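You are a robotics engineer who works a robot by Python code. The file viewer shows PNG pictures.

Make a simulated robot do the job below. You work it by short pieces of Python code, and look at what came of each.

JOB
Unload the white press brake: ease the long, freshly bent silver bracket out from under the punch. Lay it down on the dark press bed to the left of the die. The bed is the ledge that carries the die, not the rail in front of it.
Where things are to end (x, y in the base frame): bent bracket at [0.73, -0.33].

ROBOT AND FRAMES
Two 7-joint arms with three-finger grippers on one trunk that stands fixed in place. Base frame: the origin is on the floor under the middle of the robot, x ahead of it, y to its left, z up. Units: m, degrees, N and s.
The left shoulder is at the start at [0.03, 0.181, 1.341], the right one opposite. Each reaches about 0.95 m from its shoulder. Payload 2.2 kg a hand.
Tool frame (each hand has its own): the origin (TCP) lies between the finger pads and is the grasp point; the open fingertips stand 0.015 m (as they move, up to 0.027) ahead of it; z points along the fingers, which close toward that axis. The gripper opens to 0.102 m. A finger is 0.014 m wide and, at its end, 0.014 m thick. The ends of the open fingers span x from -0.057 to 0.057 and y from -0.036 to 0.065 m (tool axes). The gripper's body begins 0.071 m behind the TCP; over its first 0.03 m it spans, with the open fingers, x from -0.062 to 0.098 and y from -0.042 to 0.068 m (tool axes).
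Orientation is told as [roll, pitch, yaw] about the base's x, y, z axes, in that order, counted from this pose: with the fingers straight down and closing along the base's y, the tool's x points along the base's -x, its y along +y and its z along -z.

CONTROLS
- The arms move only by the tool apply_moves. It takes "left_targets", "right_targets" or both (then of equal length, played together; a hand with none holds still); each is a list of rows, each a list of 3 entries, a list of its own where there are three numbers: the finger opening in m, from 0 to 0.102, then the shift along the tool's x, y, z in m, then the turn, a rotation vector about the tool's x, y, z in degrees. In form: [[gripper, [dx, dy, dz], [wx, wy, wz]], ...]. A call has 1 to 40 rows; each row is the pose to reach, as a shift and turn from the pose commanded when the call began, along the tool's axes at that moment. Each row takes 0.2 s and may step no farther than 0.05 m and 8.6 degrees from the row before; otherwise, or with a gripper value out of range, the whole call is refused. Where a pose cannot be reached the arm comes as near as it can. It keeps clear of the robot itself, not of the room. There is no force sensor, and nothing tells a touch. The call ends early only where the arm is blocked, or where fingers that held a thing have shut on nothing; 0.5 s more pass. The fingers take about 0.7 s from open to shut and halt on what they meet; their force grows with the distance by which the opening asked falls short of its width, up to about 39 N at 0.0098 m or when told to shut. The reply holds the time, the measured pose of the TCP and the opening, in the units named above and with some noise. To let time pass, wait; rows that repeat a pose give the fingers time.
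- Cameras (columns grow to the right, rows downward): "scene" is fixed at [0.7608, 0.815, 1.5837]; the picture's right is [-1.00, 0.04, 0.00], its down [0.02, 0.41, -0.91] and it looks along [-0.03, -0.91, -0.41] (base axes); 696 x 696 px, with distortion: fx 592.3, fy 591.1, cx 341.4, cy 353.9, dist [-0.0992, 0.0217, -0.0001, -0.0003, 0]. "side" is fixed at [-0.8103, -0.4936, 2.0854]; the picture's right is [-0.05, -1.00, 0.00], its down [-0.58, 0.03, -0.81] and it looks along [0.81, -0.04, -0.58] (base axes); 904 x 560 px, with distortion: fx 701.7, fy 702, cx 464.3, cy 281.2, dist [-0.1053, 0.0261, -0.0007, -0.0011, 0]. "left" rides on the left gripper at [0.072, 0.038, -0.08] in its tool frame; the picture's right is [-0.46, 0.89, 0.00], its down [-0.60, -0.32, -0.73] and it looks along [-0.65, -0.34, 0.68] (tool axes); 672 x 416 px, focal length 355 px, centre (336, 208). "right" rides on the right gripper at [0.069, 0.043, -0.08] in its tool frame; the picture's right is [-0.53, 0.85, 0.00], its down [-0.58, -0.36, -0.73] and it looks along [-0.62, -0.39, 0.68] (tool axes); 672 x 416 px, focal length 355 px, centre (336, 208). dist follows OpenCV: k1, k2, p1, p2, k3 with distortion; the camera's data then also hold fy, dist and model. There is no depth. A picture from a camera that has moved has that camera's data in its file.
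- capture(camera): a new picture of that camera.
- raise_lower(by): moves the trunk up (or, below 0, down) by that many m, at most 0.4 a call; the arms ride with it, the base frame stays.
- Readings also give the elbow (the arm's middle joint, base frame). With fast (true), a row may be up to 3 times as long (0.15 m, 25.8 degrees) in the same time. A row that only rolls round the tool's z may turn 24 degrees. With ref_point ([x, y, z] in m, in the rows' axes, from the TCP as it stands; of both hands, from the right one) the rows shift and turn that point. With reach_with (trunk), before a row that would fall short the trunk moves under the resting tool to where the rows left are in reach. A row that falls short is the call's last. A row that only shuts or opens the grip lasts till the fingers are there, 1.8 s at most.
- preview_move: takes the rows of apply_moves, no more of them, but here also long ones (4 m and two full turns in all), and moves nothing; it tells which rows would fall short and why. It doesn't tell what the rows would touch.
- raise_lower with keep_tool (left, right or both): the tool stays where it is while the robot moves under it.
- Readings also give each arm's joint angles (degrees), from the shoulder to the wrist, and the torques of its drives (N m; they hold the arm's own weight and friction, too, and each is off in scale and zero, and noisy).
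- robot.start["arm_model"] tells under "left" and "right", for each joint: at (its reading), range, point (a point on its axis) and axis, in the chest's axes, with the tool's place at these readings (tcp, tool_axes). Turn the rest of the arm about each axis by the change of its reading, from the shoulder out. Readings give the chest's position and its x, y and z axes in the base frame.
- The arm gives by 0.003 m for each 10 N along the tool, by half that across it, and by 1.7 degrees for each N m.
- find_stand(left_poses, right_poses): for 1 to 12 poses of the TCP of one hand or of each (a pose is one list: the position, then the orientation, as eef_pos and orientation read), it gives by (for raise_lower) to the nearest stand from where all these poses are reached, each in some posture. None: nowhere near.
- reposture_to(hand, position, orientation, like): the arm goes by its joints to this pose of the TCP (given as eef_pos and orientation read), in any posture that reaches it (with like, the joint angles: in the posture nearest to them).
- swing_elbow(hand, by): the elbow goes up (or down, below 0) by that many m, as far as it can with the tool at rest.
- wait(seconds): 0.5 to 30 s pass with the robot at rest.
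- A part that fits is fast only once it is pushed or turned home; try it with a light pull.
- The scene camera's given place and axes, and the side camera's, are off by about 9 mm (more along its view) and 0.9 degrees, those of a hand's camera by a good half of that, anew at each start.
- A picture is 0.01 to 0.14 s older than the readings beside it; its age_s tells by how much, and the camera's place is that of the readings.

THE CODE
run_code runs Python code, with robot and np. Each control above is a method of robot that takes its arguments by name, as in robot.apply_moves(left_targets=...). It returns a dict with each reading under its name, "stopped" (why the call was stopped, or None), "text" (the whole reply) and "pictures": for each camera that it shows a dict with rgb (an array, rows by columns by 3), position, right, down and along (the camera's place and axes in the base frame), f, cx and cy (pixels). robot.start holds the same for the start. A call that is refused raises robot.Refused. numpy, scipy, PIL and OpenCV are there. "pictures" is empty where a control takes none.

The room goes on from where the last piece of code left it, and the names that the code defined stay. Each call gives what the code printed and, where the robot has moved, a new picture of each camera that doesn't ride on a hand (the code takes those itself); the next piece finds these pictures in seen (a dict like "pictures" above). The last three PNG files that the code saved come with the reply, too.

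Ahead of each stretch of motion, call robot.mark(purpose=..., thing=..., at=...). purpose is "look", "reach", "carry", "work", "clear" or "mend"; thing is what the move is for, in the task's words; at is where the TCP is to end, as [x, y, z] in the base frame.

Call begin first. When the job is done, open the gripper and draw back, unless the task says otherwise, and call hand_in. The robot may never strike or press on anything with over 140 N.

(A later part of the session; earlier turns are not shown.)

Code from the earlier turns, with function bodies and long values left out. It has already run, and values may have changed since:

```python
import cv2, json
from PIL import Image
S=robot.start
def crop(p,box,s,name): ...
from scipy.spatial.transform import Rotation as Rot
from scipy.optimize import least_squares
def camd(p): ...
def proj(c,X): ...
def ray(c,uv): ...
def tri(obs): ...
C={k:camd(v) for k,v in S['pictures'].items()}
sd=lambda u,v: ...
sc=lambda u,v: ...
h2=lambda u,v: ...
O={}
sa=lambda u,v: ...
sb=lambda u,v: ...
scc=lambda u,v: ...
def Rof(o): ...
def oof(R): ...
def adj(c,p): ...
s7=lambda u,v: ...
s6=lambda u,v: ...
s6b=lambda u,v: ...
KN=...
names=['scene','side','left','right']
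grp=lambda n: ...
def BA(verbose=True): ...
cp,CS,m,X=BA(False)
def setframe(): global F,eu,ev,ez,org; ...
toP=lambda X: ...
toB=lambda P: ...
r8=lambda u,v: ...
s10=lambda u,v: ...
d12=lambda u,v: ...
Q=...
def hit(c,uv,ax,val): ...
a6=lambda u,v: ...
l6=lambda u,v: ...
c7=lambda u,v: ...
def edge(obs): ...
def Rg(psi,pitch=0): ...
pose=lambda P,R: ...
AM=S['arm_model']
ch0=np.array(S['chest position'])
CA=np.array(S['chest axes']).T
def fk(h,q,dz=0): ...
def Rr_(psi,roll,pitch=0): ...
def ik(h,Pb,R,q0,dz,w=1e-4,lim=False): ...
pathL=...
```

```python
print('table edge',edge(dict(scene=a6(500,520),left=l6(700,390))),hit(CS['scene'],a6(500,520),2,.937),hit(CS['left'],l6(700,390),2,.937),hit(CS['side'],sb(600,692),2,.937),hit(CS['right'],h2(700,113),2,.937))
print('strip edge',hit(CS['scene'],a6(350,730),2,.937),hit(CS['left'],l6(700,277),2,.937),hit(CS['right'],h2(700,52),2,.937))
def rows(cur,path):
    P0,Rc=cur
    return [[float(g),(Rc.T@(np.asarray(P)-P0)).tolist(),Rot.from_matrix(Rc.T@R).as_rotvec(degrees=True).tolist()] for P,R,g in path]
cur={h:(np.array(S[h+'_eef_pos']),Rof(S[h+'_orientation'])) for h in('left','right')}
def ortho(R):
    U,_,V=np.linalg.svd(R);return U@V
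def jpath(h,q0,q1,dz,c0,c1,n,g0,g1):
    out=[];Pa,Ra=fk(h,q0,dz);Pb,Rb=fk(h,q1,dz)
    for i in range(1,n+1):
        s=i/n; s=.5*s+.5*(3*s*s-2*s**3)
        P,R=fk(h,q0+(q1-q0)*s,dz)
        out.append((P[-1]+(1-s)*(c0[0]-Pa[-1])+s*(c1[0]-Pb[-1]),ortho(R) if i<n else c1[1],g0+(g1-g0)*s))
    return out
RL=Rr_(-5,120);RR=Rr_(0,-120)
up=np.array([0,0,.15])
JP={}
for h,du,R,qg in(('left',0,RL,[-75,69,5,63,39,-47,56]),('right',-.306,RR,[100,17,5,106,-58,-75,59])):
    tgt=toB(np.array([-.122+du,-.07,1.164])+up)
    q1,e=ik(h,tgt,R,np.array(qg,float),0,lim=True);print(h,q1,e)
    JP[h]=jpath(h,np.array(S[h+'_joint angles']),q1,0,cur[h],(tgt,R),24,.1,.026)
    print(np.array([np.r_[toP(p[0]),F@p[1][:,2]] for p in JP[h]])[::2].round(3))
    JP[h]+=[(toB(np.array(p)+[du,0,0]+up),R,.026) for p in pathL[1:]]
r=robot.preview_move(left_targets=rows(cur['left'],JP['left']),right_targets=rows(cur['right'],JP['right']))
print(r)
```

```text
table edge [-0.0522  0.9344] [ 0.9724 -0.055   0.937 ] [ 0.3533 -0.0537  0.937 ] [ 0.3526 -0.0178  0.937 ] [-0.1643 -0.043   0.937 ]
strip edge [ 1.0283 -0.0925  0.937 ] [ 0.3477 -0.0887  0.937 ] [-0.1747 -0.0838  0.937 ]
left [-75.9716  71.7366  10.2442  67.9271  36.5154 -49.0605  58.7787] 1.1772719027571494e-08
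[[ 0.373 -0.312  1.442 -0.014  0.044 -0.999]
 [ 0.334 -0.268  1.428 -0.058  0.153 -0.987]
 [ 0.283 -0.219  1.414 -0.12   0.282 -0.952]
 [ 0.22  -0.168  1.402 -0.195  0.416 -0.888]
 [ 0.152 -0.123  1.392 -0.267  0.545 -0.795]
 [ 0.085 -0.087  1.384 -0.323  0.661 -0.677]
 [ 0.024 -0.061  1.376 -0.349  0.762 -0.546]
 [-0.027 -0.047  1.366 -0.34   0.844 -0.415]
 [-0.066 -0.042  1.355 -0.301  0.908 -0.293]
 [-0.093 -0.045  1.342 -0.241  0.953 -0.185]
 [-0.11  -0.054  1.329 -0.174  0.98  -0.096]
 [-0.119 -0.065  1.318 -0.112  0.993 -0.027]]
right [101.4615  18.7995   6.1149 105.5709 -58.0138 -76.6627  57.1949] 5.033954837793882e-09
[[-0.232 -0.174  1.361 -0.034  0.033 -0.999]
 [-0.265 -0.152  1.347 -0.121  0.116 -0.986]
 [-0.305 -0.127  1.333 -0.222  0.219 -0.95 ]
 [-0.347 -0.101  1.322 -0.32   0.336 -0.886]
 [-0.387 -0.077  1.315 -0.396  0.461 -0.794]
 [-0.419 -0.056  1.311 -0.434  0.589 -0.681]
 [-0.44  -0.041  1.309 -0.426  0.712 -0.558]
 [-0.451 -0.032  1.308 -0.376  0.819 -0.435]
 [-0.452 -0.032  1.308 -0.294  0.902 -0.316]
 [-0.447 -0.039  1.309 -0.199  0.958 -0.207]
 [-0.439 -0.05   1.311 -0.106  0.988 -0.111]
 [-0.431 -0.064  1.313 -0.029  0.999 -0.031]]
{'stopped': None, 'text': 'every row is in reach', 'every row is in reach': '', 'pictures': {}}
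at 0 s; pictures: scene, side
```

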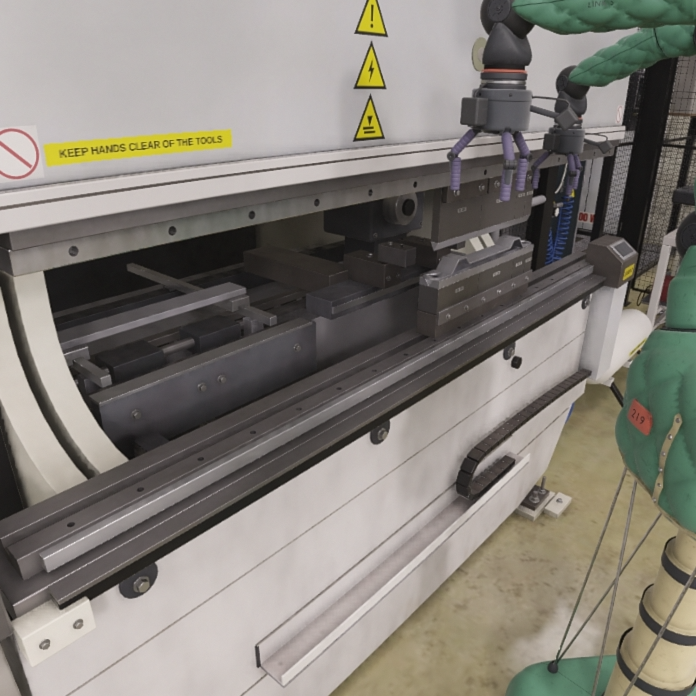

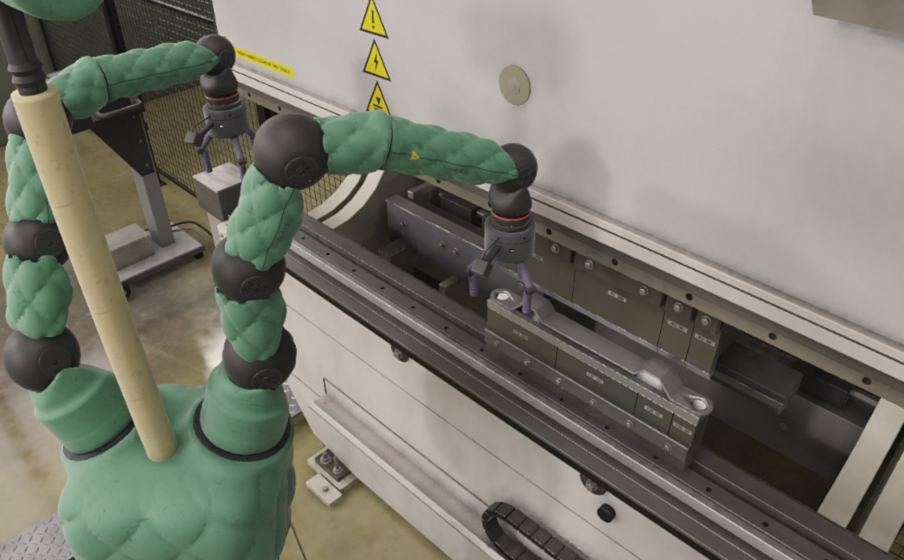

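```python
robot.mark(purpose='reach',thing='bent bracket',at=toB([-.428,.015,1.164]).round(3).tolist())
r=robot.raise_lower(by=-.15); print(r['text']); last=r
def snap(tag,cams=('left','right')):
    out={}
    for n in cams:
        rr=robot.capture(camera=n); C[n+'_'+tag]=camd(rr['pictures'][n]); out[n]=rr
    return out
o=snap('1'); print(o['left']['text'])
cur={h:(np.array(r[h+'_eef_pos']),Rof(r[h+'_orientation'])) for h in('left','right')}
dz=r['chest position'][2]-ch0[2]
def spath(h,q0,q1,c0,c1,n,g0,g1):
    out=[];Pa,Ra=fk(h,q0,dz);Pb,Rb=fk(h,q1,dz);Qs=[]
    for i in range(1,n+1):
        s=i/n; s=.5*s+.5*(3*s*s-2*s**3)
        qi=q0+(q1-q0)*s; T=Pa[-1]+(Pb[-1]-Pa[-1])*s
        x=least_squares(lambda x:np.r_[fk(h,np.r_[x,qi[4:]],dz)[0][-1]-T,1e-3*np.radians(x-qi[:4])],qi[:4]).x
        qi=np.r_[x,qi[4:]];Qs.append(qi)
        out.append((c0[0]+(c1[0]-c0[0])*s,ortho(fk(h,qi,dz)[1]) if i<n else c1[1],g0+(g1-g0)*min(1,i/12)))
    return out,np.array(Qs)
AP={};PV={}
for h,u0,du,R,qg in(('left',-.114,0,RL,[-75,69,5,63,39,-47,56]),('right',-.428,-.306,RR,[100,17,5,106,-58,-75,59])):
    tgt=toB([u0,-.07,1.166])
    q1,e=ik(h,tgt,R,np.array(qg,float),dz,lim=True)
    AP[h],Qs=spath(h,np.array(r[h+'_joint angles']),q1,cur[h],(tgt,R),22,.1,.026)
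    print(Qs[::3].round(0))
    Ps=[cur[h]]+AP[h]
    print('max step',max(np.linalg.norm(a[0]-b[0]) for a,b in zip(Ps,Ps[1:])),max(np.degrees(Rot.from_matrix(a[1].T@b[1]).magnitude()) for a,b in zip(Ps,Ps[1:])))
    PV[h]=AP[h]+[(toB(np.array(p)+[du,0,0]),R,.026) for p in pathL[1:]]
print(robot.preview_move(left_targets=rows(cur['left'],PV['left']),right_targets=rows(cur['right'],PV['right']))['text'])
crop(C['left_1'],(0,0,672,416),2,'a.png');crop(C['right_1'],(0,0,672,416),2,'b.png')
```

```text
time: 2.5
left_eef_pos: [0.4919, -0.0527, 1.2987]
left_orientation: [0.1, 0.1, 0.0]
left_gripper_width: 0.0998
left_joint angles: [-36.0, 35.1, -8.0, 79.9, -16.2, 85.2, 39.1]
left_joint torques: [-5.09, -16.1, -11.31, -7.64, -0.13, -0.08, -0.07]
left_elbow: [0.2151, 0.1563, 1.523]
right_eef_pos: [0.1672, -0.5882, 1.2194]
right_orientation: [0.0, 0.1, 0.0]
right_gripper_width: 0.0995
right_joint angles: [65.4, -16.0, 12.1, 98.2, -8.9, 67.6, -63.4]
right_joint torques: [-0.72, -13.87, -12.52, -9.37, 0.01, -0.06, 0.04]
right_elbow: [0.0177, -0.2842, 1.5437]
trunk travel left (down, up): [-0.275, 0.265]
chest position: [0.0024, -0.0022, 1.1912]
chest axes: [[1.0, 0.0, -0.0019], [0.0, 1.0, 0.0016], [0.0019, -0.0016, 1.0]]
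taken
[[-37.  34.  -7.  82. -15.  82.  40.]
 [-40.  31.  -5.  88.  -9.  67.  42.]
 [-43.  29.  -2.  95.  -2.  48.  45.]
 [-49.  31.   2.  99.   7.  26.  48.]
 [-56.  36.   6.  99.  15.   3.  52.]
 [-64.  46.  10.  93.  24. -19.  55.]
 [-71.  58.  11.  82.  31. -37.  58.]
 [-75.  71.  10.  69.  35. -49.  60.]]
max step 0.03294504156680875 4.89634392899362
[[ 65. -17.  12. 100. -10.  64. -60.]
 [ 66. -20.  11. 108. -16.  48. -47.]
 [ 70. -21.  10. 116. -23.  27. -30.]
 [ 77. -19.   9. 122. -31.   4. -10.]
 [ 85. -13.   9. 123. -39. -21.  11.]
 [ 93.  -3.   9. 120. -47. -44.  30.]
 [ 99.   8.   8. 114. -53. -63.  46.]
 [101.  19.   6. 106. -58. -77.  57.]]
max step 0.013709763497345963 7.068929857638549
left hand would fall short: row 23 (row 23: the arm would meet the other arm; short by 0.008 m and 0.0 degrees; another posture of the arm reaches the last pose; with reach_with the robot looks for a place from which the rows are in reach)
at 2 s; pictures: scene, side, a.png, b.png
```

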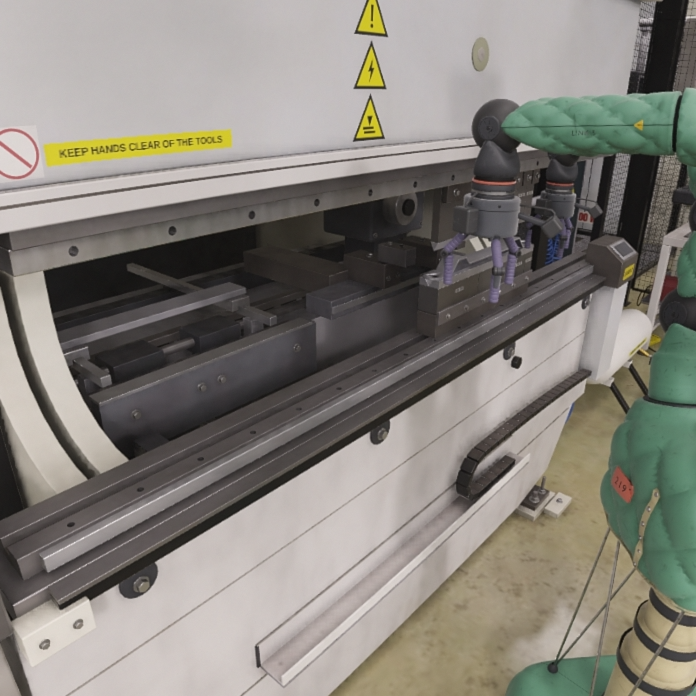

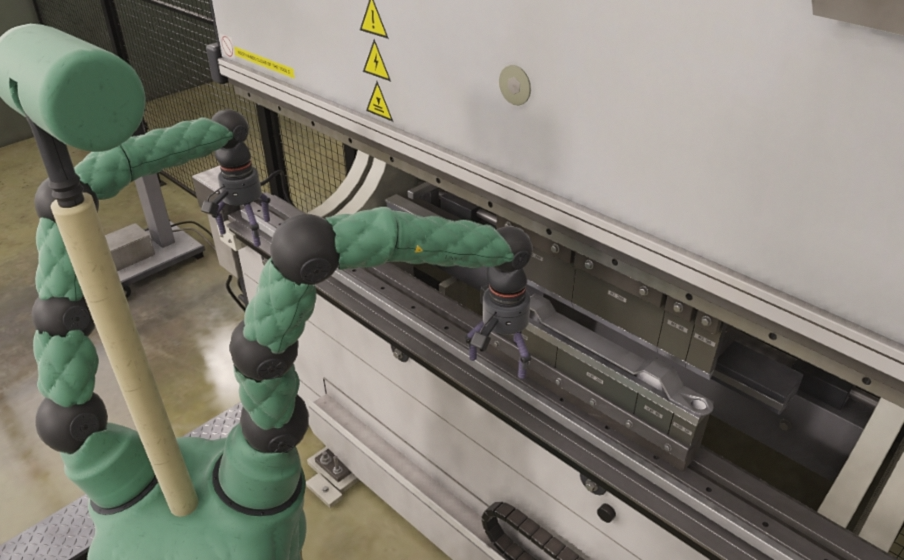

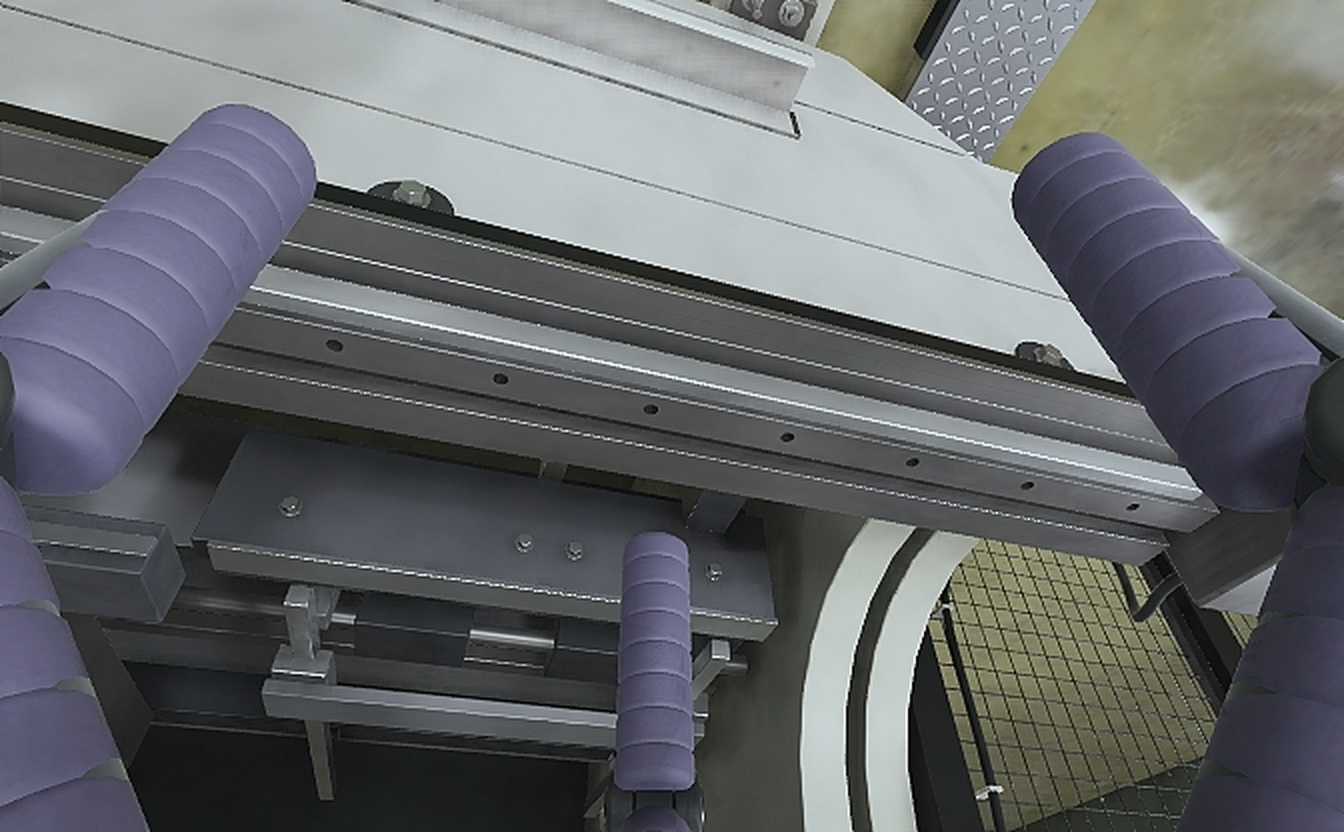

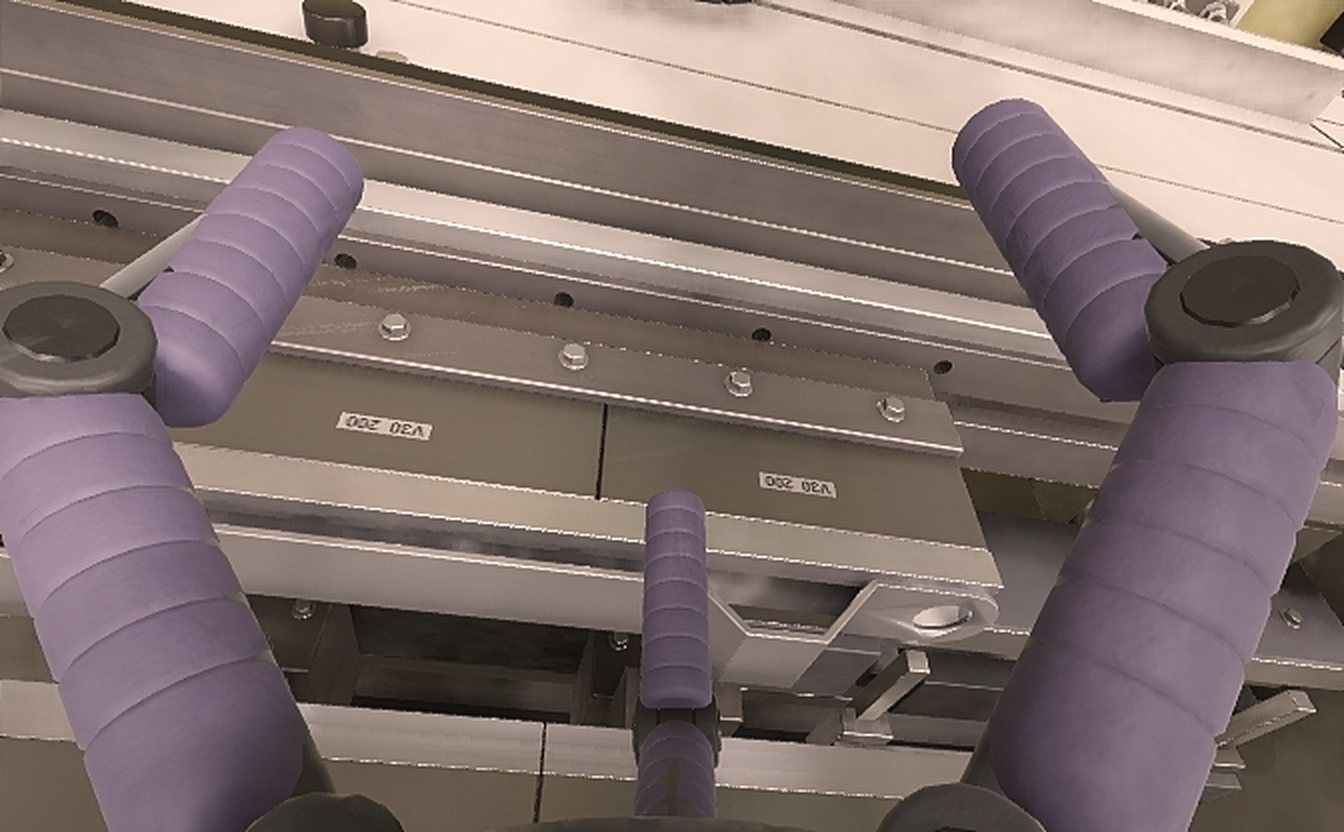

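```python
def build(pl,pr,vg=.015,zo=0,uend=.513,n=22):
    AP={};PV={}
    for h,psi,roll,du,qg in(('left',pl,120,0,[-75,69,5,63,39,-47,56]),('right',pr,-120,-.306,[100,17,5,106,-58,-75,59])):
        R=Rr_(psi,roll)
        tgt=toB([-.122+du-.095*np.tan(np.radians(psi)),-.07,1.166+zo])
        q1,e=ik(h,tgt,R,np.array(qg,float),dz,lim=True)
        AP[h],Qs=spath(h,np.array(last[h+'_joint angles']),q1,cur[h],(tgt,R),n,.1,.026)
        pp=[(-.122,-.03,1.164),(-.122,vg,1.164),(-.122,vg,1.178),(-.1,-.06,1.178),(0,-.06,1.178),(.1,-.06,1.178),(.2,-.06,1.178),(.3,-.05,1.178),(.45,-.01,1.178-zo),(uend,vg,1.178-zo)]
        PV[h]=AP[h]+[(toB(np.array(p)+[du,0,zo]),R,.026) for p in pp]
    return AP,PV
def pv(PV): return robot.preview_move(**{h+'_targets':rows(cur[h],PV[h]) for h in PV})['text']
for pl,pr,vg,zo in[(-5,10,.015,0),(-8,0,.015,0),(-8,10,.02,0),(-10,0,.02,0),(-12,0,.02,0),(-15,0,.02,0),(-5,0,.02,.06),(-5,0,.02,-.06)]:
    print(pl,pr,vg,zo,pv(build(pl,pr,vg,zo)[1])[:230])
```

```text
-5 10 0.015 0 left hand would fall short: row 24 (row 24: the arm would meet the other arm; short by 0.008 m and 0.0 degrees; another posture of the arm reaches the last pose; with reach_with the robot looks for a place from which the rows are 
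-8 0 0.015 0 every row is in reach
-8 10 0.02 0 every row is in reach
-10 0 0.02 0 every row is in reach
-12 0 0.02 0 every row is in reach
-15 0 0.02 0 every row is in reach
-5 0 0.02 0.06 every row is in reach
-5 0 0.02 -0.06 left hand would fall short: row 23, 24, 25 (row 23: the arm would meet the other arm; short by 0.005 m and 0.0 degrees; another posture of the arm reaches the last pose; with reach_with the robot looks for a place from which the r
at 2 s; pictures: scene, side
```

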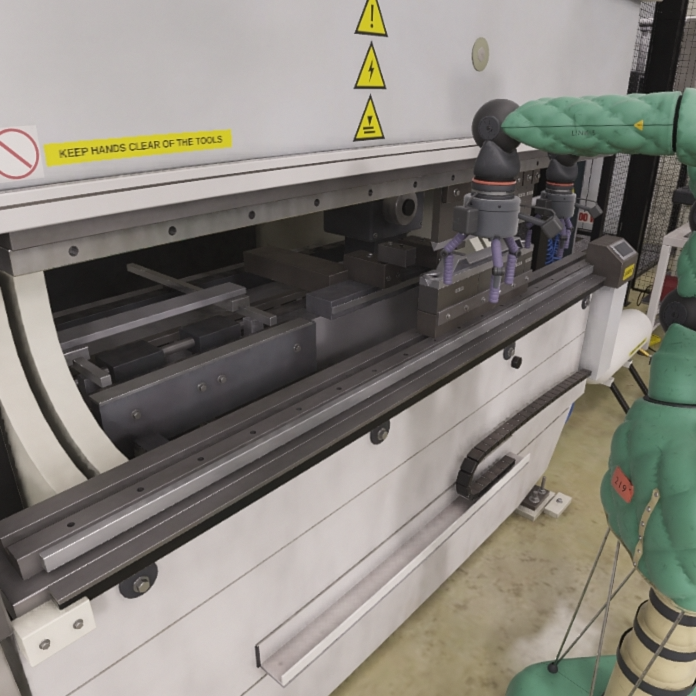

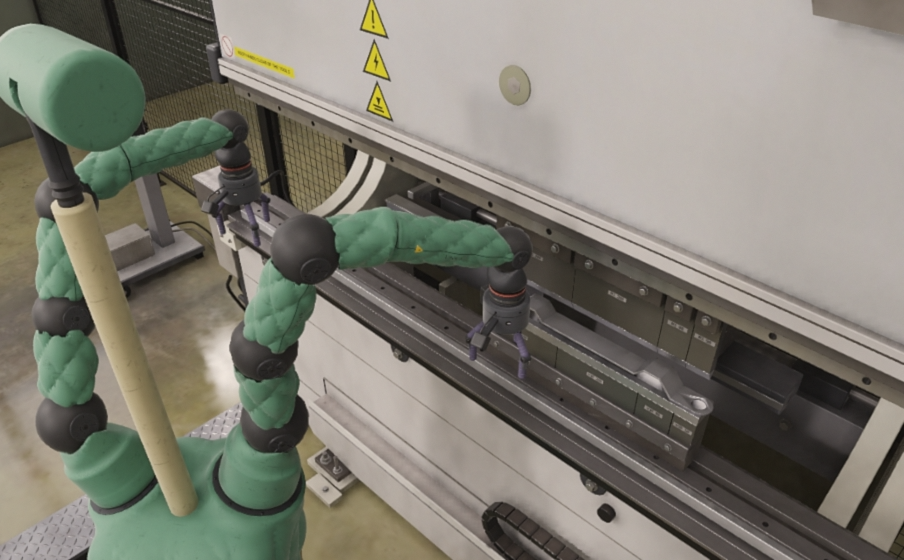

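```python
for pl,pr,vg,ue in[(-11,0,.025,.513),(-11,0,.032,.513),(-11,0,.04,.513),(-11,0,.025,.53)]:
    print(pl,pr,vg,ue,pv(build(pl,pr,vg,0,ue)[1])[:230])
```

```text
-11 0 0.025 0.513 every row is in reach
-11 0 0.032 0.513 every row is in reach
-11 0 0.04 0.513 every row is in reach
-11 0 0.025 0.53 every row is in reach
at 2 s; pictures: scene, side
```

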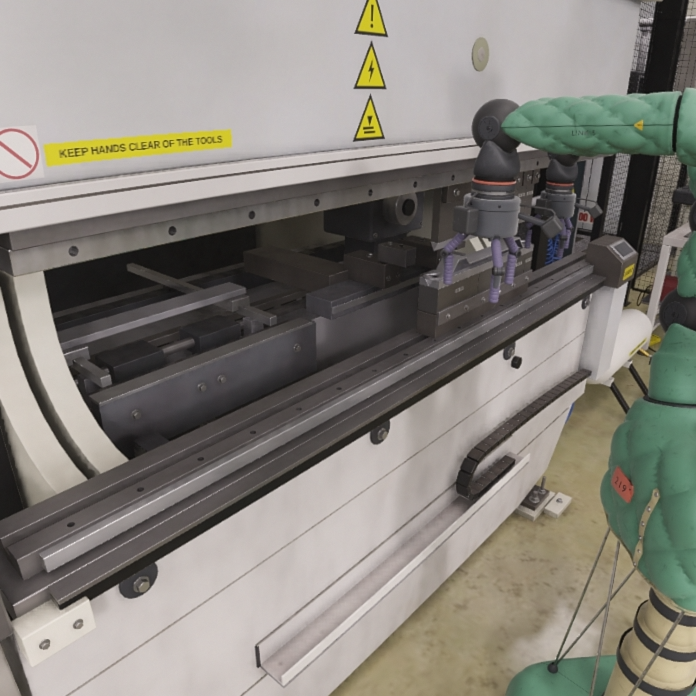

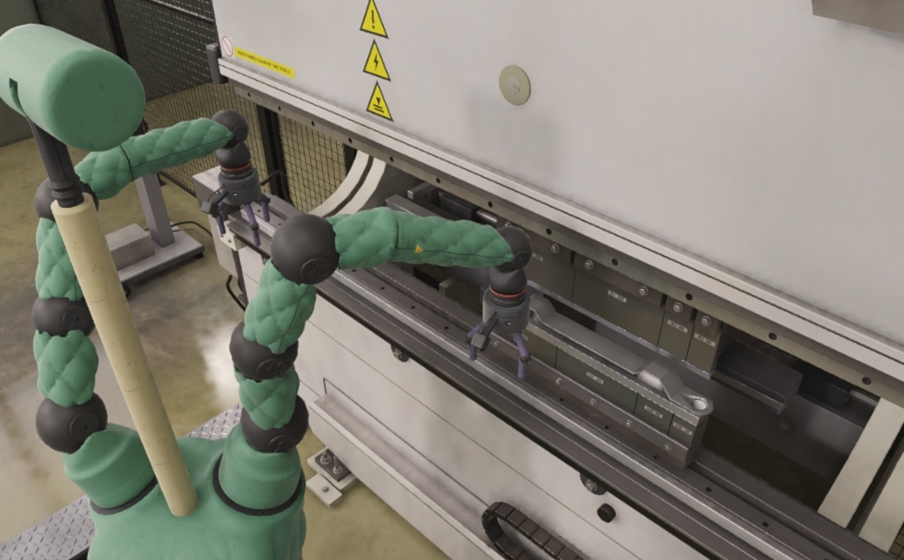

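```python
AP,PV=build(-11,0)
RG={'left':Rr_(-11,120),'right':Rr_(0,-120)}
def go(paths):
    global last
    r=robot.apply_moves(**{h+'_targets':rows(cur[h],paths[h]) for h in paths}); last=r
    for h in paths: cur[h]=(np.array(paths[h][-1][0]),paths[h][-1][1])
    show(r); return r
def show(r):
    print('stopped',r['stopped'],'t',r['time'],'chest',r['chest position'])
    for h in('left','right'):
        print(h,'P',toP(r[h+'_eef_pos']),'cmd',toP(cur[h][0]),'rot err(u,v,z)',F@Rot.from_matrix(Rof(r[h+'_orientation'])@cur[h][1].T).as_rotvec(degrees=True),'g',r[h+'_gripper_width'],'\n   ',r[h+'_joint angles'],r[h+'_joint torques'])
robot.mark(purpose='reach',thing='bent bracket',at=toB([-.428,.018,1.164]).round(3).tolist())
r=go(AP); print(r['text'])
o=snap('2'); R2=r
crop(C['left_2'],(0,0,672,416),2,'a.png');crop(C['right_2'],(0,0,672,416),2,'b.png')
```

```text
stopped None t 8.7 chest [0.0005, -0.0049, 1.1909]
left P [-0.1036 -0.0705  1.1678] cmd [-0.1035 -0.07    1.166 ] rot err(u,v,z) [-0.1773 -0.1362  0.0668] g 0.0237 
    [-72.2, 69.3, 6.6, 77.0, 23.3, -48.4, 67.9] [-2.93, -27.16, -15.19, -7.51, -0.45, -1.48, -0.15]
right P [-0.4276 -0.073   1.1645] cmd [-0.428 -0.07   1.166] rot err(u,v,z) [ 0.1002  0.0999 -0.1065] g 0.0241 
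    [102.0, 22.0, -2.3, 111.4, -58.1, -77.3, 56.8] [1.35, -23.06, -13.74, -6.87, 0.57, -1.35, 0.13]
time: 8.7
left_eef_pos: [0.3292, -0.5844, 1.1678]
left_orientation: [-90.2, 0.1, 34.1]
left_gripper_width: 0.0237
left_joint angles: [-72.2, 69.3, 6.6, 77.0, 23.3, -48.4, 67.9]
left_joint torques: [-2.93, -27.16, -15.19, -7.51, -0.45, -1.48, -0.15]
left_elbow: [0.1376, -0.1199, 1.3788]
right_eef_pos: [0.0985, -0.8118, 1.1645]
right_orientation: [89.8, -59.9, -134.9]
right_gripper_width: 0.0241
right_joint angles: [102.0, 22.0, -2.3, 111.4, -58.1, -77.3, 56.8]
right_joint torques: [1.35, -23.06, -13.74, -6.87, 0.57, -1.35, 0.13]
right_elbow: [-0.0057, -0.4554, 1.4528]
left joints allow a turn about the tool's z of: [240.0, -100.0]
right joints allow a turn about the tool's z of: [110.0, -230.0]
trunk travel left (down, up): [-0.275, 0.265]
chest position: [0.0005, -0.0049, 1.1909]
chest axes: [[1.0, 0.0, -0.0009], [0.0, 1.0, 0.0039], [0.0009, -0.0039, 1.0]]
at 9 s; pictures: scene, side, a.png, b.png
```

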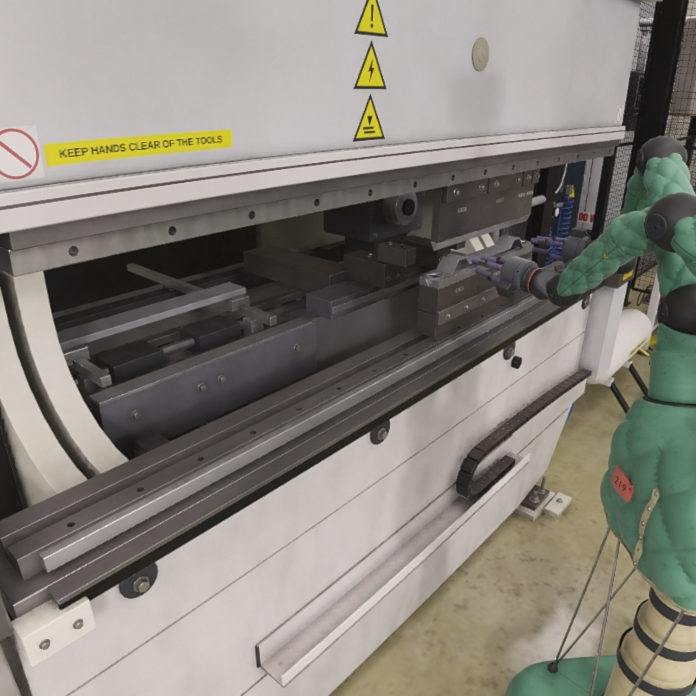

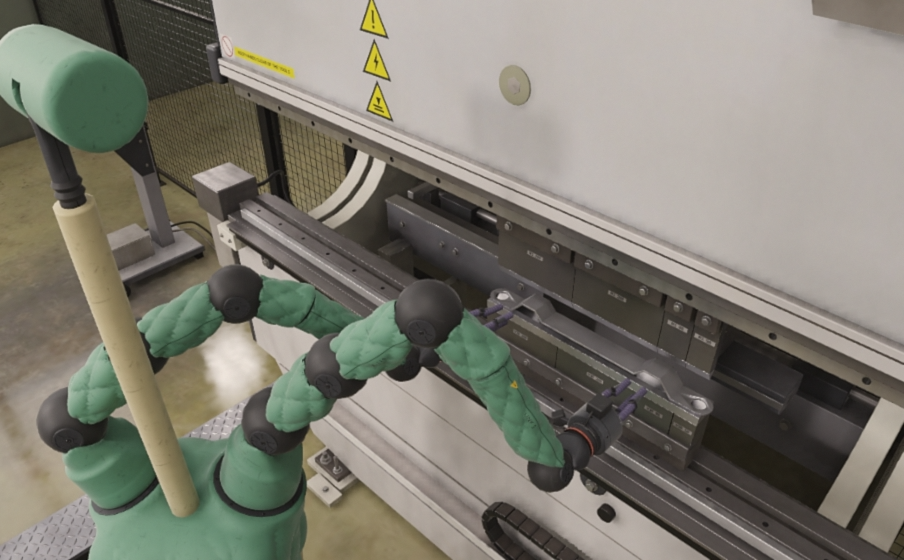

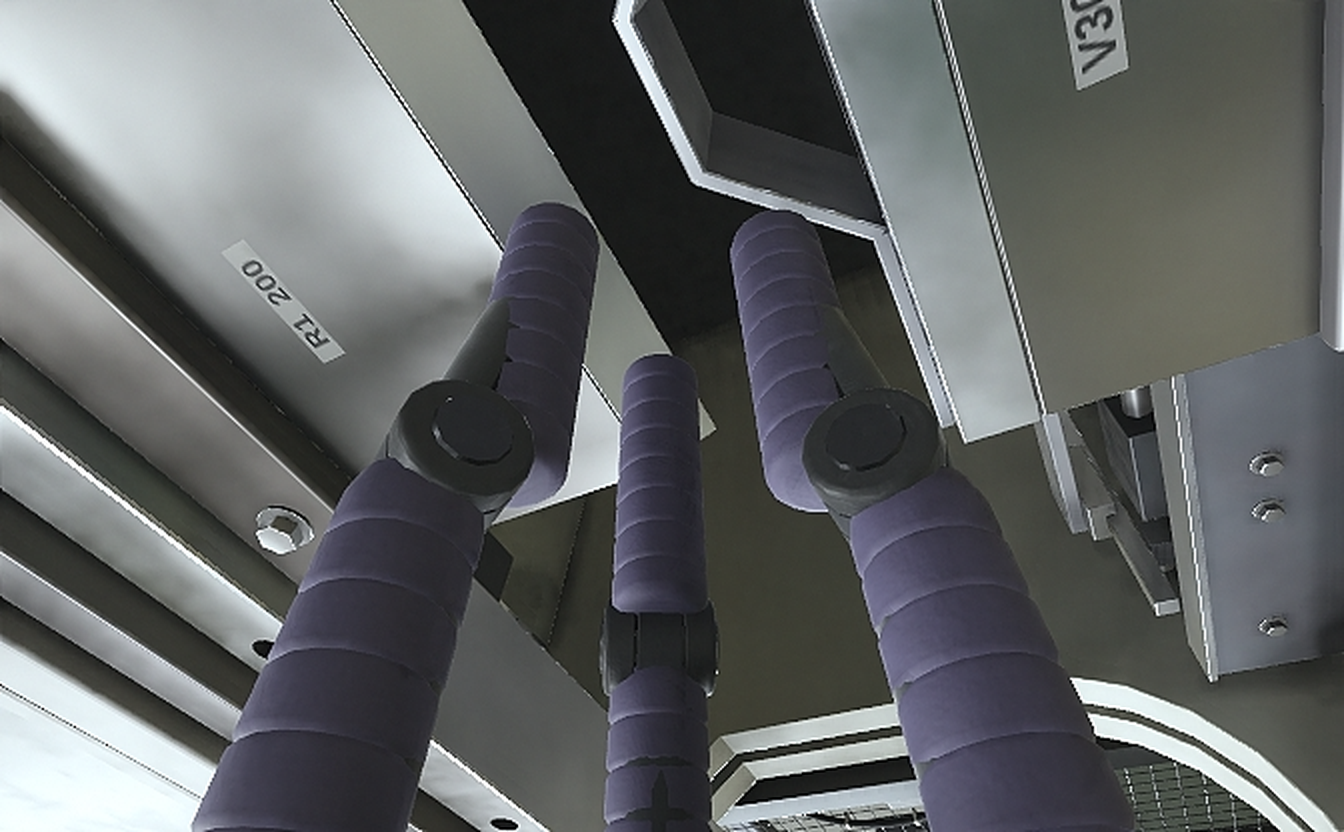

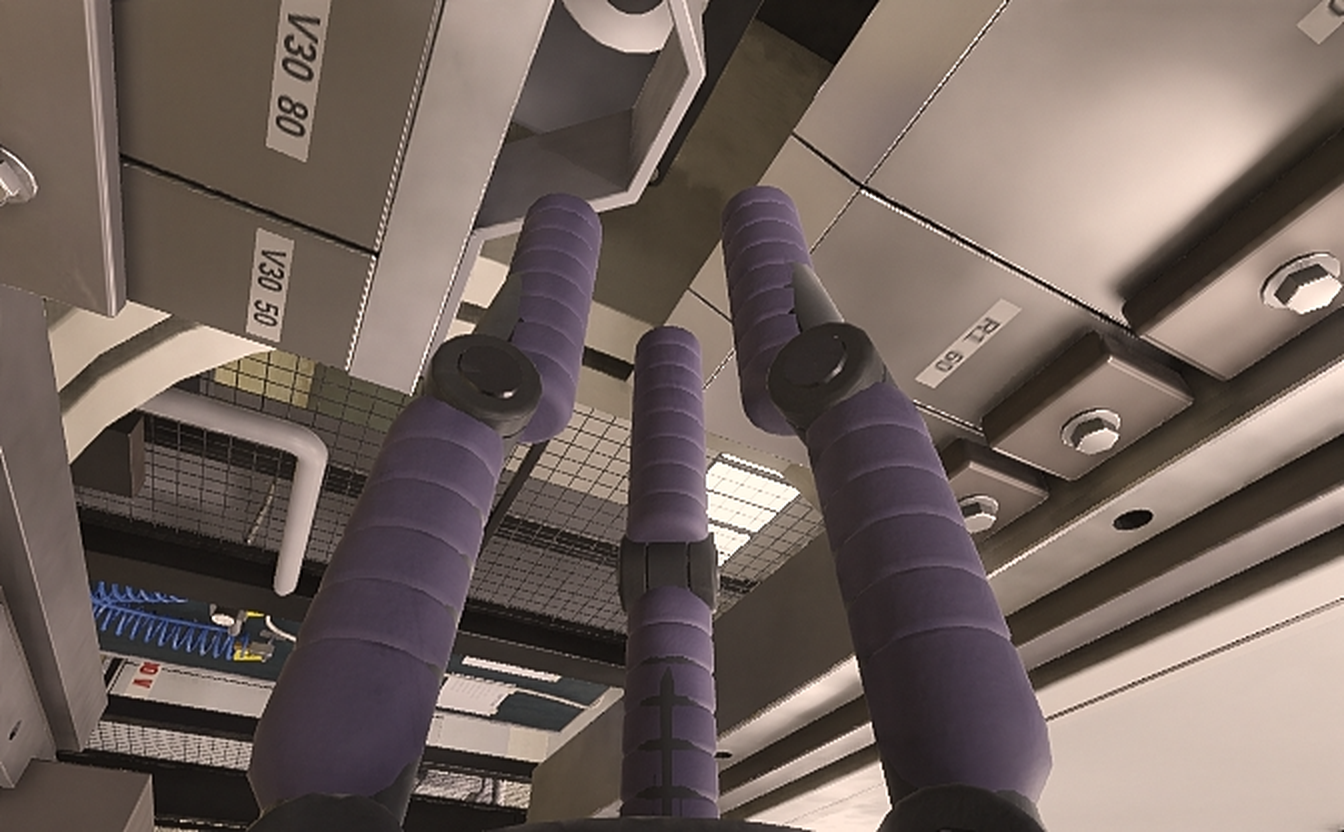

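```python
def add(n,d):
    for k,uv in d.items(): O.setdefault(k,{})[n]=h2(*uv)
for k in ['Lhump f in','Lhump f out','Lfoot f','die LFT','Rhump f in','Rhump f out','Rfoot f','die RFT','punch tip L']: O[k]=dict(Q[k])
add('left_1',{'H-2':(334,345),'H-3':(501,379),'H-4':(651,409),'H-5':(787,437),'H-6':(912,462),'H-7':(1027,486),'H-8':(1132,507),'G0':(714,572),'G1':(574,550),'G2':(524,543),'G3':(290,506)})
add('right_1',{'H0':(943,367),'H1':(761,335),'H2':(564,299),'H3':(345,261),'H4':(105,218),'D0':(893,407),'D1':(739,382),'D2':(574,355),'D3':(395,325),'L2':(797,485),'L3':(384,426),'G2':(1292,617),'die LFT':(1002,587),'Lhump f in':(745,633),'Lhump f out':(830,642)})
add('left_2',{'P0':(281,532),'L0':(283,301),'G2':(1268,465),'G1':(1269,511),'G0':(1274,626),'die LFT':(966,443),'Lhump f in':(613,20),'Lhump f out':(693,182),'Lfoot f':(873,240),'punch tip L':(716,430)})
add('right_2',{'die RFT':(412,392),'Rhump f in':(705,72),'Rhump f out':(637,202),'Rfoot f':(484,241),'P3':(1307,287),'P4':(1094,434),'P5':(978,515),'seam2':(862,187),'dseam':(375,254),'L5':(270,285),'L6':(967,343)})
for k,uv in {'P3':sd(771,242),'P4':sd(910,309),'P5':sd(1022,362),'seam2':d12(452,88),'dseam':d12(642,878),'L5':sd(930,793),'L6':sd(910,386)}.items(): O[k]['side']=uv
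cp,CS,m,X=BA(False); print(m,np.degrees(m[3])); 
for n in names: print(n,cp[n][:3],np.degrees(cp[n][3:]))
for k in O:
    if k[0] not in 'HGUD' or k in('H-3','H2','G2'): print(k,toP(X[k]),np.concatenate([proj(CS[n],X[k])[0]-uv for n,uv in O[k].items()]).round(1))
def overlay(n,rd,name,ztip):
    h=grp(n);c=CS[n];im=cv2.resize(c['rgb'],None,fx=2,fy=2,interpolation=cv2.INTER_CUBIC)
    R=Rof(rd[h+'_orientation']);P=np.array(rd[h+'_eef_pos']);r=rd[h+'_gripper_width']/2+.007
    t=np.linspace(0,2*np.pi,40)
    for a in np.radians([90,-30,210]):
        for z in(ztip,ztip-.02):
            pts=np.c_[r*np.cos(a)+.007*np.cos(t),r*np.sin(a)+.007*np.sin(t),z+0*t]
            cv2.polylines(im,[(proj(c,P+pts@R.T)*2).astype(np.int32)],True,(0,255,0),1)
    Image.fromarray(im).save(name)
overlay('left_2',R2,'a.png',.026);overlay('right_2',R2,'b.png',.026)
```

```text
[ 0.4503 -0.5624  0.9738  0.7846  0.1201] 44.955537508126824
scene [0.0004 0.0078 0.0037] [ 0.3513 -0.8202  0.1478]
side [-0.0034  0.0028  0.0013] [0.2149 1.0384 0.8203]
left [ 0.0019 -0.004   0.0138] [ 0.2381 -0.2498 -0.5669]
right [ 0.0016  0.0059 -0.0027] [-0.0636  0.0077 -0.0145]
H2 [-0.2426 -0.0009  0.9738] [ 0.4  0.1  0.1 -0.2 -0.7  0.3 -0.1  0.4]
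H-3 [0.3578 0.0002 0.9738] [ 0.1 -0.1 -0.2 -0.  -0.1 -0.1 -0.2 -0.1]
G2 [0.4176 0.3406 0.9002] [  0.1  -0.2   0.    0.4  -0.    0.1   0.4   0.7   0.4  -0.2 -88.   -9.5  -0.2   0.1]
P1 [-0.1826  0.004   1.3409] [-0.1 -0.2 -0.   0.2]
P2 [-0.2629  0.0039  1.3415] [-0.  -0.2  0.1  0.1  0.  -0. ]
L0 [-0.1239  0.0228  1.2885] [-0.1 -0.4 -1.1 -0.1  0.1  0.3]
L1 [-0.3234  0.0211  1.2894] [ 0.1 -0.4 -0.  -0.1]
L2 [-0.113   0.0028  1.0835] [ 0.2 -0.2  0.1  0.   0.1  0.  -0.  -0.1]
L3 [-0.3132  0.0027  1.0835] [ 0.1 -0.3 -0.1 -0.1 -0.2 -0.3  0.1 -0.2]
P0 [-0.0626  0.0056  1.3419] [-0.3 -0.7  0.1 -0.2 -0.1 -0.1]
Lhump f in [-0.1436  0.009   1.1638] [-0.4 -0.1  0.3 -0.4  0.9  0.2  0.1 -0.1]
Lhump f out [-0.1074  0.0089  1.1639] [-0.2 -0.2 -0.2  0.2 -1.6  0.   0.   0.4]
Lfoot f [-0.0779  0.0077  1.1322] [ 0.4  0.1  0.2 -0.5 -1.3 -0.1  0.  -0.2]
die LFT [-0.0127  0.0044  1.1278] [-0.  -0.2  0.   0.7 -0.1 -0.2  0.1  0.1 -0.1 -0.1]
Rhump f in [-0.4124  0.0085  1.1633] [-0.4  0.  -0.3 -0.1 -0.   0.1]
Rhump f out [-0.4492  0.0088  1.1638] [ 0.2 -0.3  0.1  0.3  0.  -0.1]
Rfoot f [-0.4782  0.0071  1.1319] [ 0.3 -0.2  0.1  0.2  0.  -0.1]
die RFT [-0.5429  0.0043  1.1277] [-0.5 -0.1 -0.1 -0.1 -0.   0.1]
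punch tip L [-0.0237  0.0332  1.1986] [-0.5 -0.1  0.3 -0.3 -0.1 -0.1]
P3 [-0.383   0.0047  1.3406] [ 0.1 -0.   0.7  0.2]
P4 [-0.4531  0.0044  1.3404] [ 0.1 -0.   0.2  0.2]
P5 [-0.5073  0.0044  1.3409] [ 0.1 -0.   0.1  0.1]
seam2 [-0.4236  0.0231  1.2203] [-0.1  0.  -0.3 -0.4]
dseam [-0.4934  0.0035  1.1069] [-0.   0.  -0.  -0.1]
L5 [-0.5181  0.0039  1.0827] [-0.  0.  0. -0.]
L6 [-0.4524  0.0227  1.2876] [-0.1  0.1 -0.4 -0.6]
at 9 s; pictures: a.png, b.png
```

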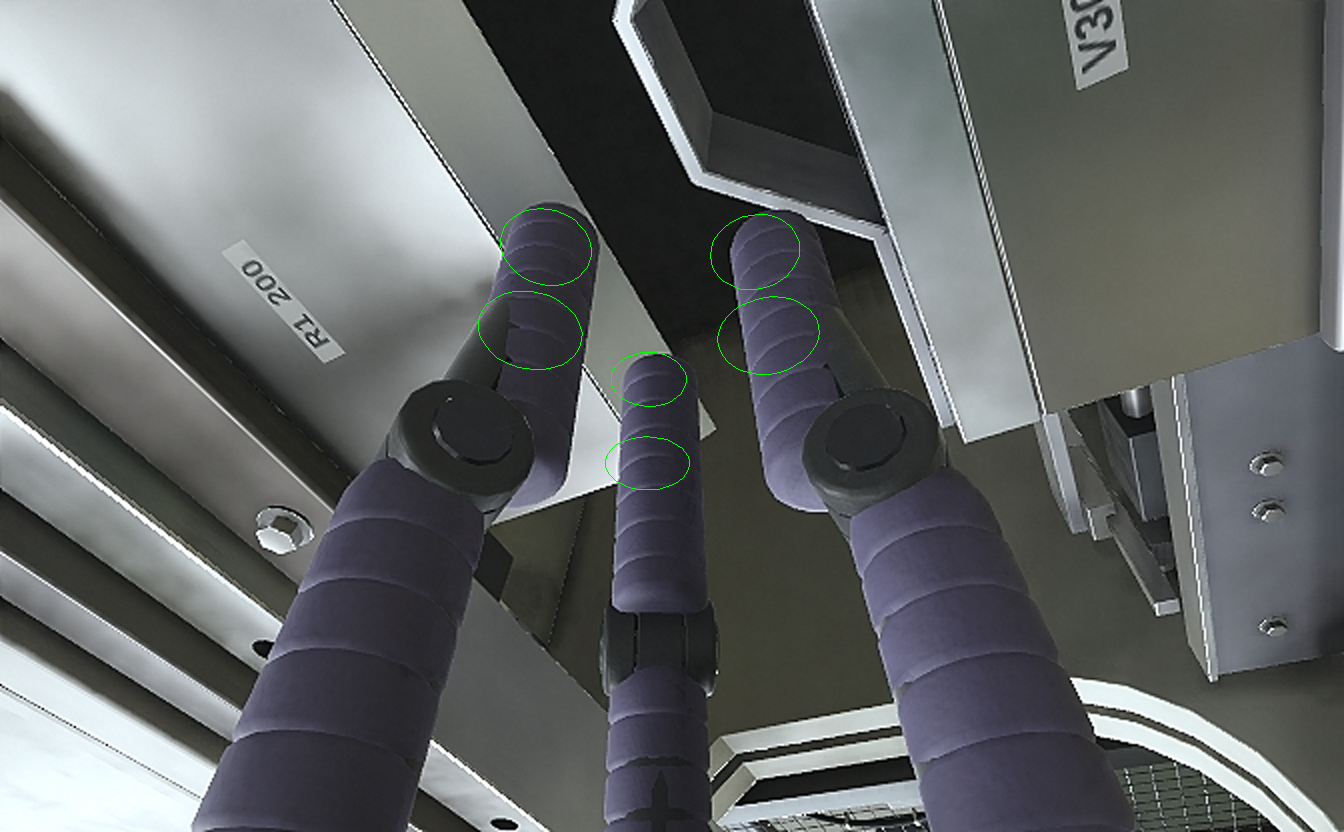

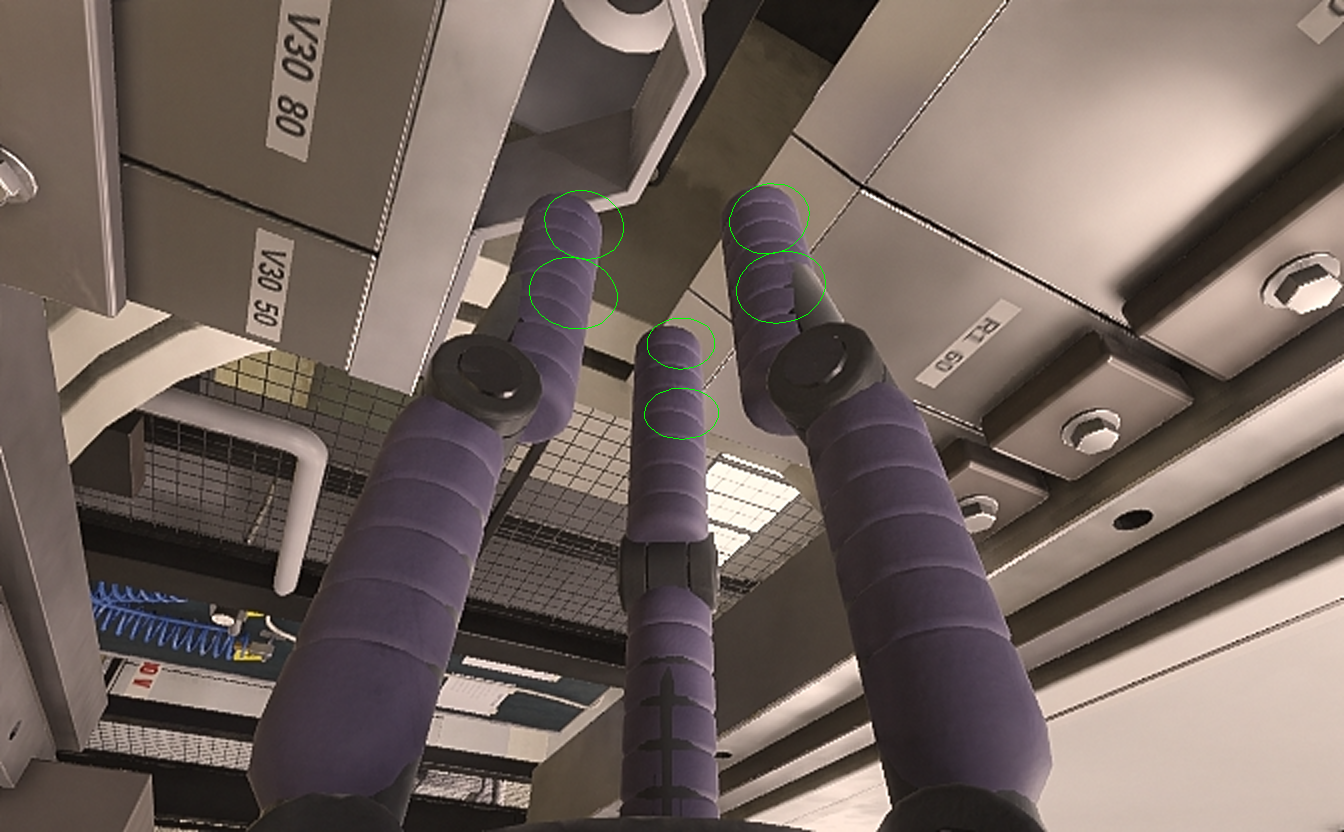

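```python
O['G2'].pop('right_1')
FL=[('left_2',1,(553,245)),('left_2',1,(541,320)),('left_2',0,(776,250)),('left_2',0,(786,310)),('left_2',2,(660,380)),('left_2',2,(660,590)),
('right_2',1,(563,225)),('right_2',1,(556,275)),('right_2',0,(761,215)),('right_2',0,(767,265)),('right_2',2,(667,350)),('right_2',2,(667,520)),
('left',1,(250,170)),('left',0,(1078,195)),('left',2,(655,560)),('left',2,(654,770)),('right',1,(305,183)),('right',0,(1008,155)),('right',2,(676,515)),('right',2,(676,690))]
RD={'left':S,'right':S,'left_2':R2,'right_2':R2}
def BA2():
    keys=list(O)
    def un(x):
        cp={n:x[6*i:6*i+6] for i,n in enumerate(names)}
        return cp,{n:adj(C[n],cp[grp(n)]) for n in C},x[24:29],dict(zip(keys,x[31:].reshape(-1,3)))
    def fr(cs,x):
        r=[]
        for n,i,uv in FL:
            h=grp(n);rd=RD[n];R=Rof(rd[h+'_orientation']);a=np.radians([90,-30,210][i]);rad=rd[h+'_gripper_width']/2+.007+x[29+(n!=h)]
            P=np.array(rd[h+'_eef_pos'])+R@[rad*np.cos(a),rad*np.sin(a),0];nn=np.cross(ray(cs[n],h2(*uv)),R[:,2]);nn/=np.linalg.norm(nn)
            r.append(nn@(P-cs[n]['t']))
        return np.array(r)
    def res(x):
        cp,cs,m,X=un(x); r=list(fr(cs,x)/.0003)+list(x[29:31]/.001)
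        for n in names:
            s=1 if n in('scene','side') else .55
            r+=list(cp[n][:3]/(np.array([.005,.005,.01])*s))+list(cp[n][3:]/(np.radians(.6)*s))
        for k in keys:
            for n,uv in O[k].items(): r+=list((proj(cs[n],X[k])[0]-uv)/.6)
            if k[0]=='H':
                i=int(k[1:]); r+=list((X[k]-(m[:3]-i*m[4]*np.array([np.cos(m[3]),np.sin(m[3]),0])))/.0003)
        for n,P,uv in KN: r+=list((proj(cs[n],P)[0]-uv)/1.)
        return np.array(r)
    r=least_squares(res,np.r_[np.concatenate([cp[n] for n in names]),m,0,0,np.array([X[k] for k in keys]).ravel()],loss='soft_l1',x_scale='jac',max_nfev=30)
    out=un(r.x);print(r.x[29:31],(fr(out[1],r.x)*1000).round(1));return out
cp,CS,m,X=BA2(); print(m,np.degrees(m[3]),toP(m[:3]))
for n in names: print(n,cp[n][:3],np.degrees(cp[n][3:]))
for k in O:
    if ' ' in k or k in('H-3','H2','H-2','H-4'): print(k,toP(X[k]),np.concatenate([proj(CS[n],X[k])[0]-uv for n,uv in O[k].items()]).round(1))
vL=toP(X['Lhump f out'])[1];vR=toP(X['Rhump f out'])[1]
print('L',[hit(CS['left_2'],h2(*uv),1,vL) for uv in[(613,20),(693,182),(632,18),(705,170)]])
print('R',[hit(CS['right_2'],h2(*uv),1,vR) for uv in[(705,72),(637,202),(689,71),(628,190)]])
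overlay('left_2',R2,'a.png',.026);overlay('right_2',R2,'b.png',.026)
crop(seen['scene'],(410,215,590,320),8,'c.png')
```

```text
[0.0012 0.0009] [ 0.1 -0.1 -0.   0.2  0.1  0.2  0.6  0.2  0.   0.3  0.8  0.5 -1.2 -0.1 -0.6 -0.6 -0.  -1.1 -1.  -0.8]
[ 0.4494 -0.5611  0.9762  0.7831  0.1196] 44.86825695243608 [-0.0022 -0.0019  0.9762]
scene [0.0005 0.0055 0.0078] [ 0.3628 -0.8835  0.1156]
side [-0.0045  0.0021  0.0056] [0.2097 1.0258 0.7496]
left [-0.0005 -0.0019  0.0137] [ 0.1173 -0.3057 -0.6277]
right [ 0.0041  0.0074 -0.0033] [-0.1771  0.1609 -0.1462]
H2 [-0.2413 -0.0026  0.9762] [ 0.3  0.  -0.  -0.3 -0.7  0.3 -0.3  0.4]
H-2 [ 0.2369 -0.0012  0.9762] [ 0.3 -0.2 -0.1 -0.1 -0.3  0.1  0.5 -0.1]
H-3 [ 0.3565 -0.0008  0.9763] [ 0.1 -0.1 -0.2  0.   0.  -0.2 -0.  -0.2]
H-4 [ 0.4761 -0.0005  0.9762] [-0.   0.1 -0.   0.1 -0.1  0.   0.1  0.1]
Lhump f in [-0.1433  0.0071  1.166 ] [-0.9 -0.4  0.6 -0.7  0.2  0.5  0.2  0. ]
Lhump f out [-0.1072  0.0071  1.1662] [-0.6 -0.5  0.  -0.  -2.   0.4  0.2  0.6]
Lfoot f [-0.0775  0.0064  1.1345] [ 0.1  0.1  0.2 -0.7 -1.2 -0.3  0.1 -0.2]
die LFT [-0.0127  0.0029  1.1302] [-0.1 -0.5  0.1  0.5 -0.1 -0.3  0.4  0.3 -0.  -0.2]
Rhump f in [-0.4113  0.0063  1.1652] [-0.2 -0.1 -0.1 -0.  -0.   0. ]
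Rhump f out [-0.4478  0.0066  1.1656] [ 0.4 -0.3  0.2  0.4  0.1 -0.1]
Rfoot f [-0.4766  0.0048  1.1337] [ 0.4 -0.2  0.1  0.3  0.  -0.1]
die RFT [-0.5409  0.0022  1.1294] [-0.4 -0.1 -0.1 -0.1 -0.   0.1]
punch tip L [-0.0237  0.0317  1.2008] [-0.4 -0.3  0.2 -0.4 -0.1 -0.1]
L [array([-0.1434,  0.0071,  1.1661]), array([-0.1075,  0.0071,  1.1661]), array([-0.142 ,  0.0071,  1.1625]), array([-0.1087,  0.0071,  1.1626])]
R [array([-0.4114,  0.0066,  1.1653]), array([-0.4479,  0.0066,  1.1656]), array([-0.4129,  0.0066,  1.1619]), array([-0.4459,  0.0066,  1.1621])]
at 9 s; pictures: a.png, b.png, c.png
```

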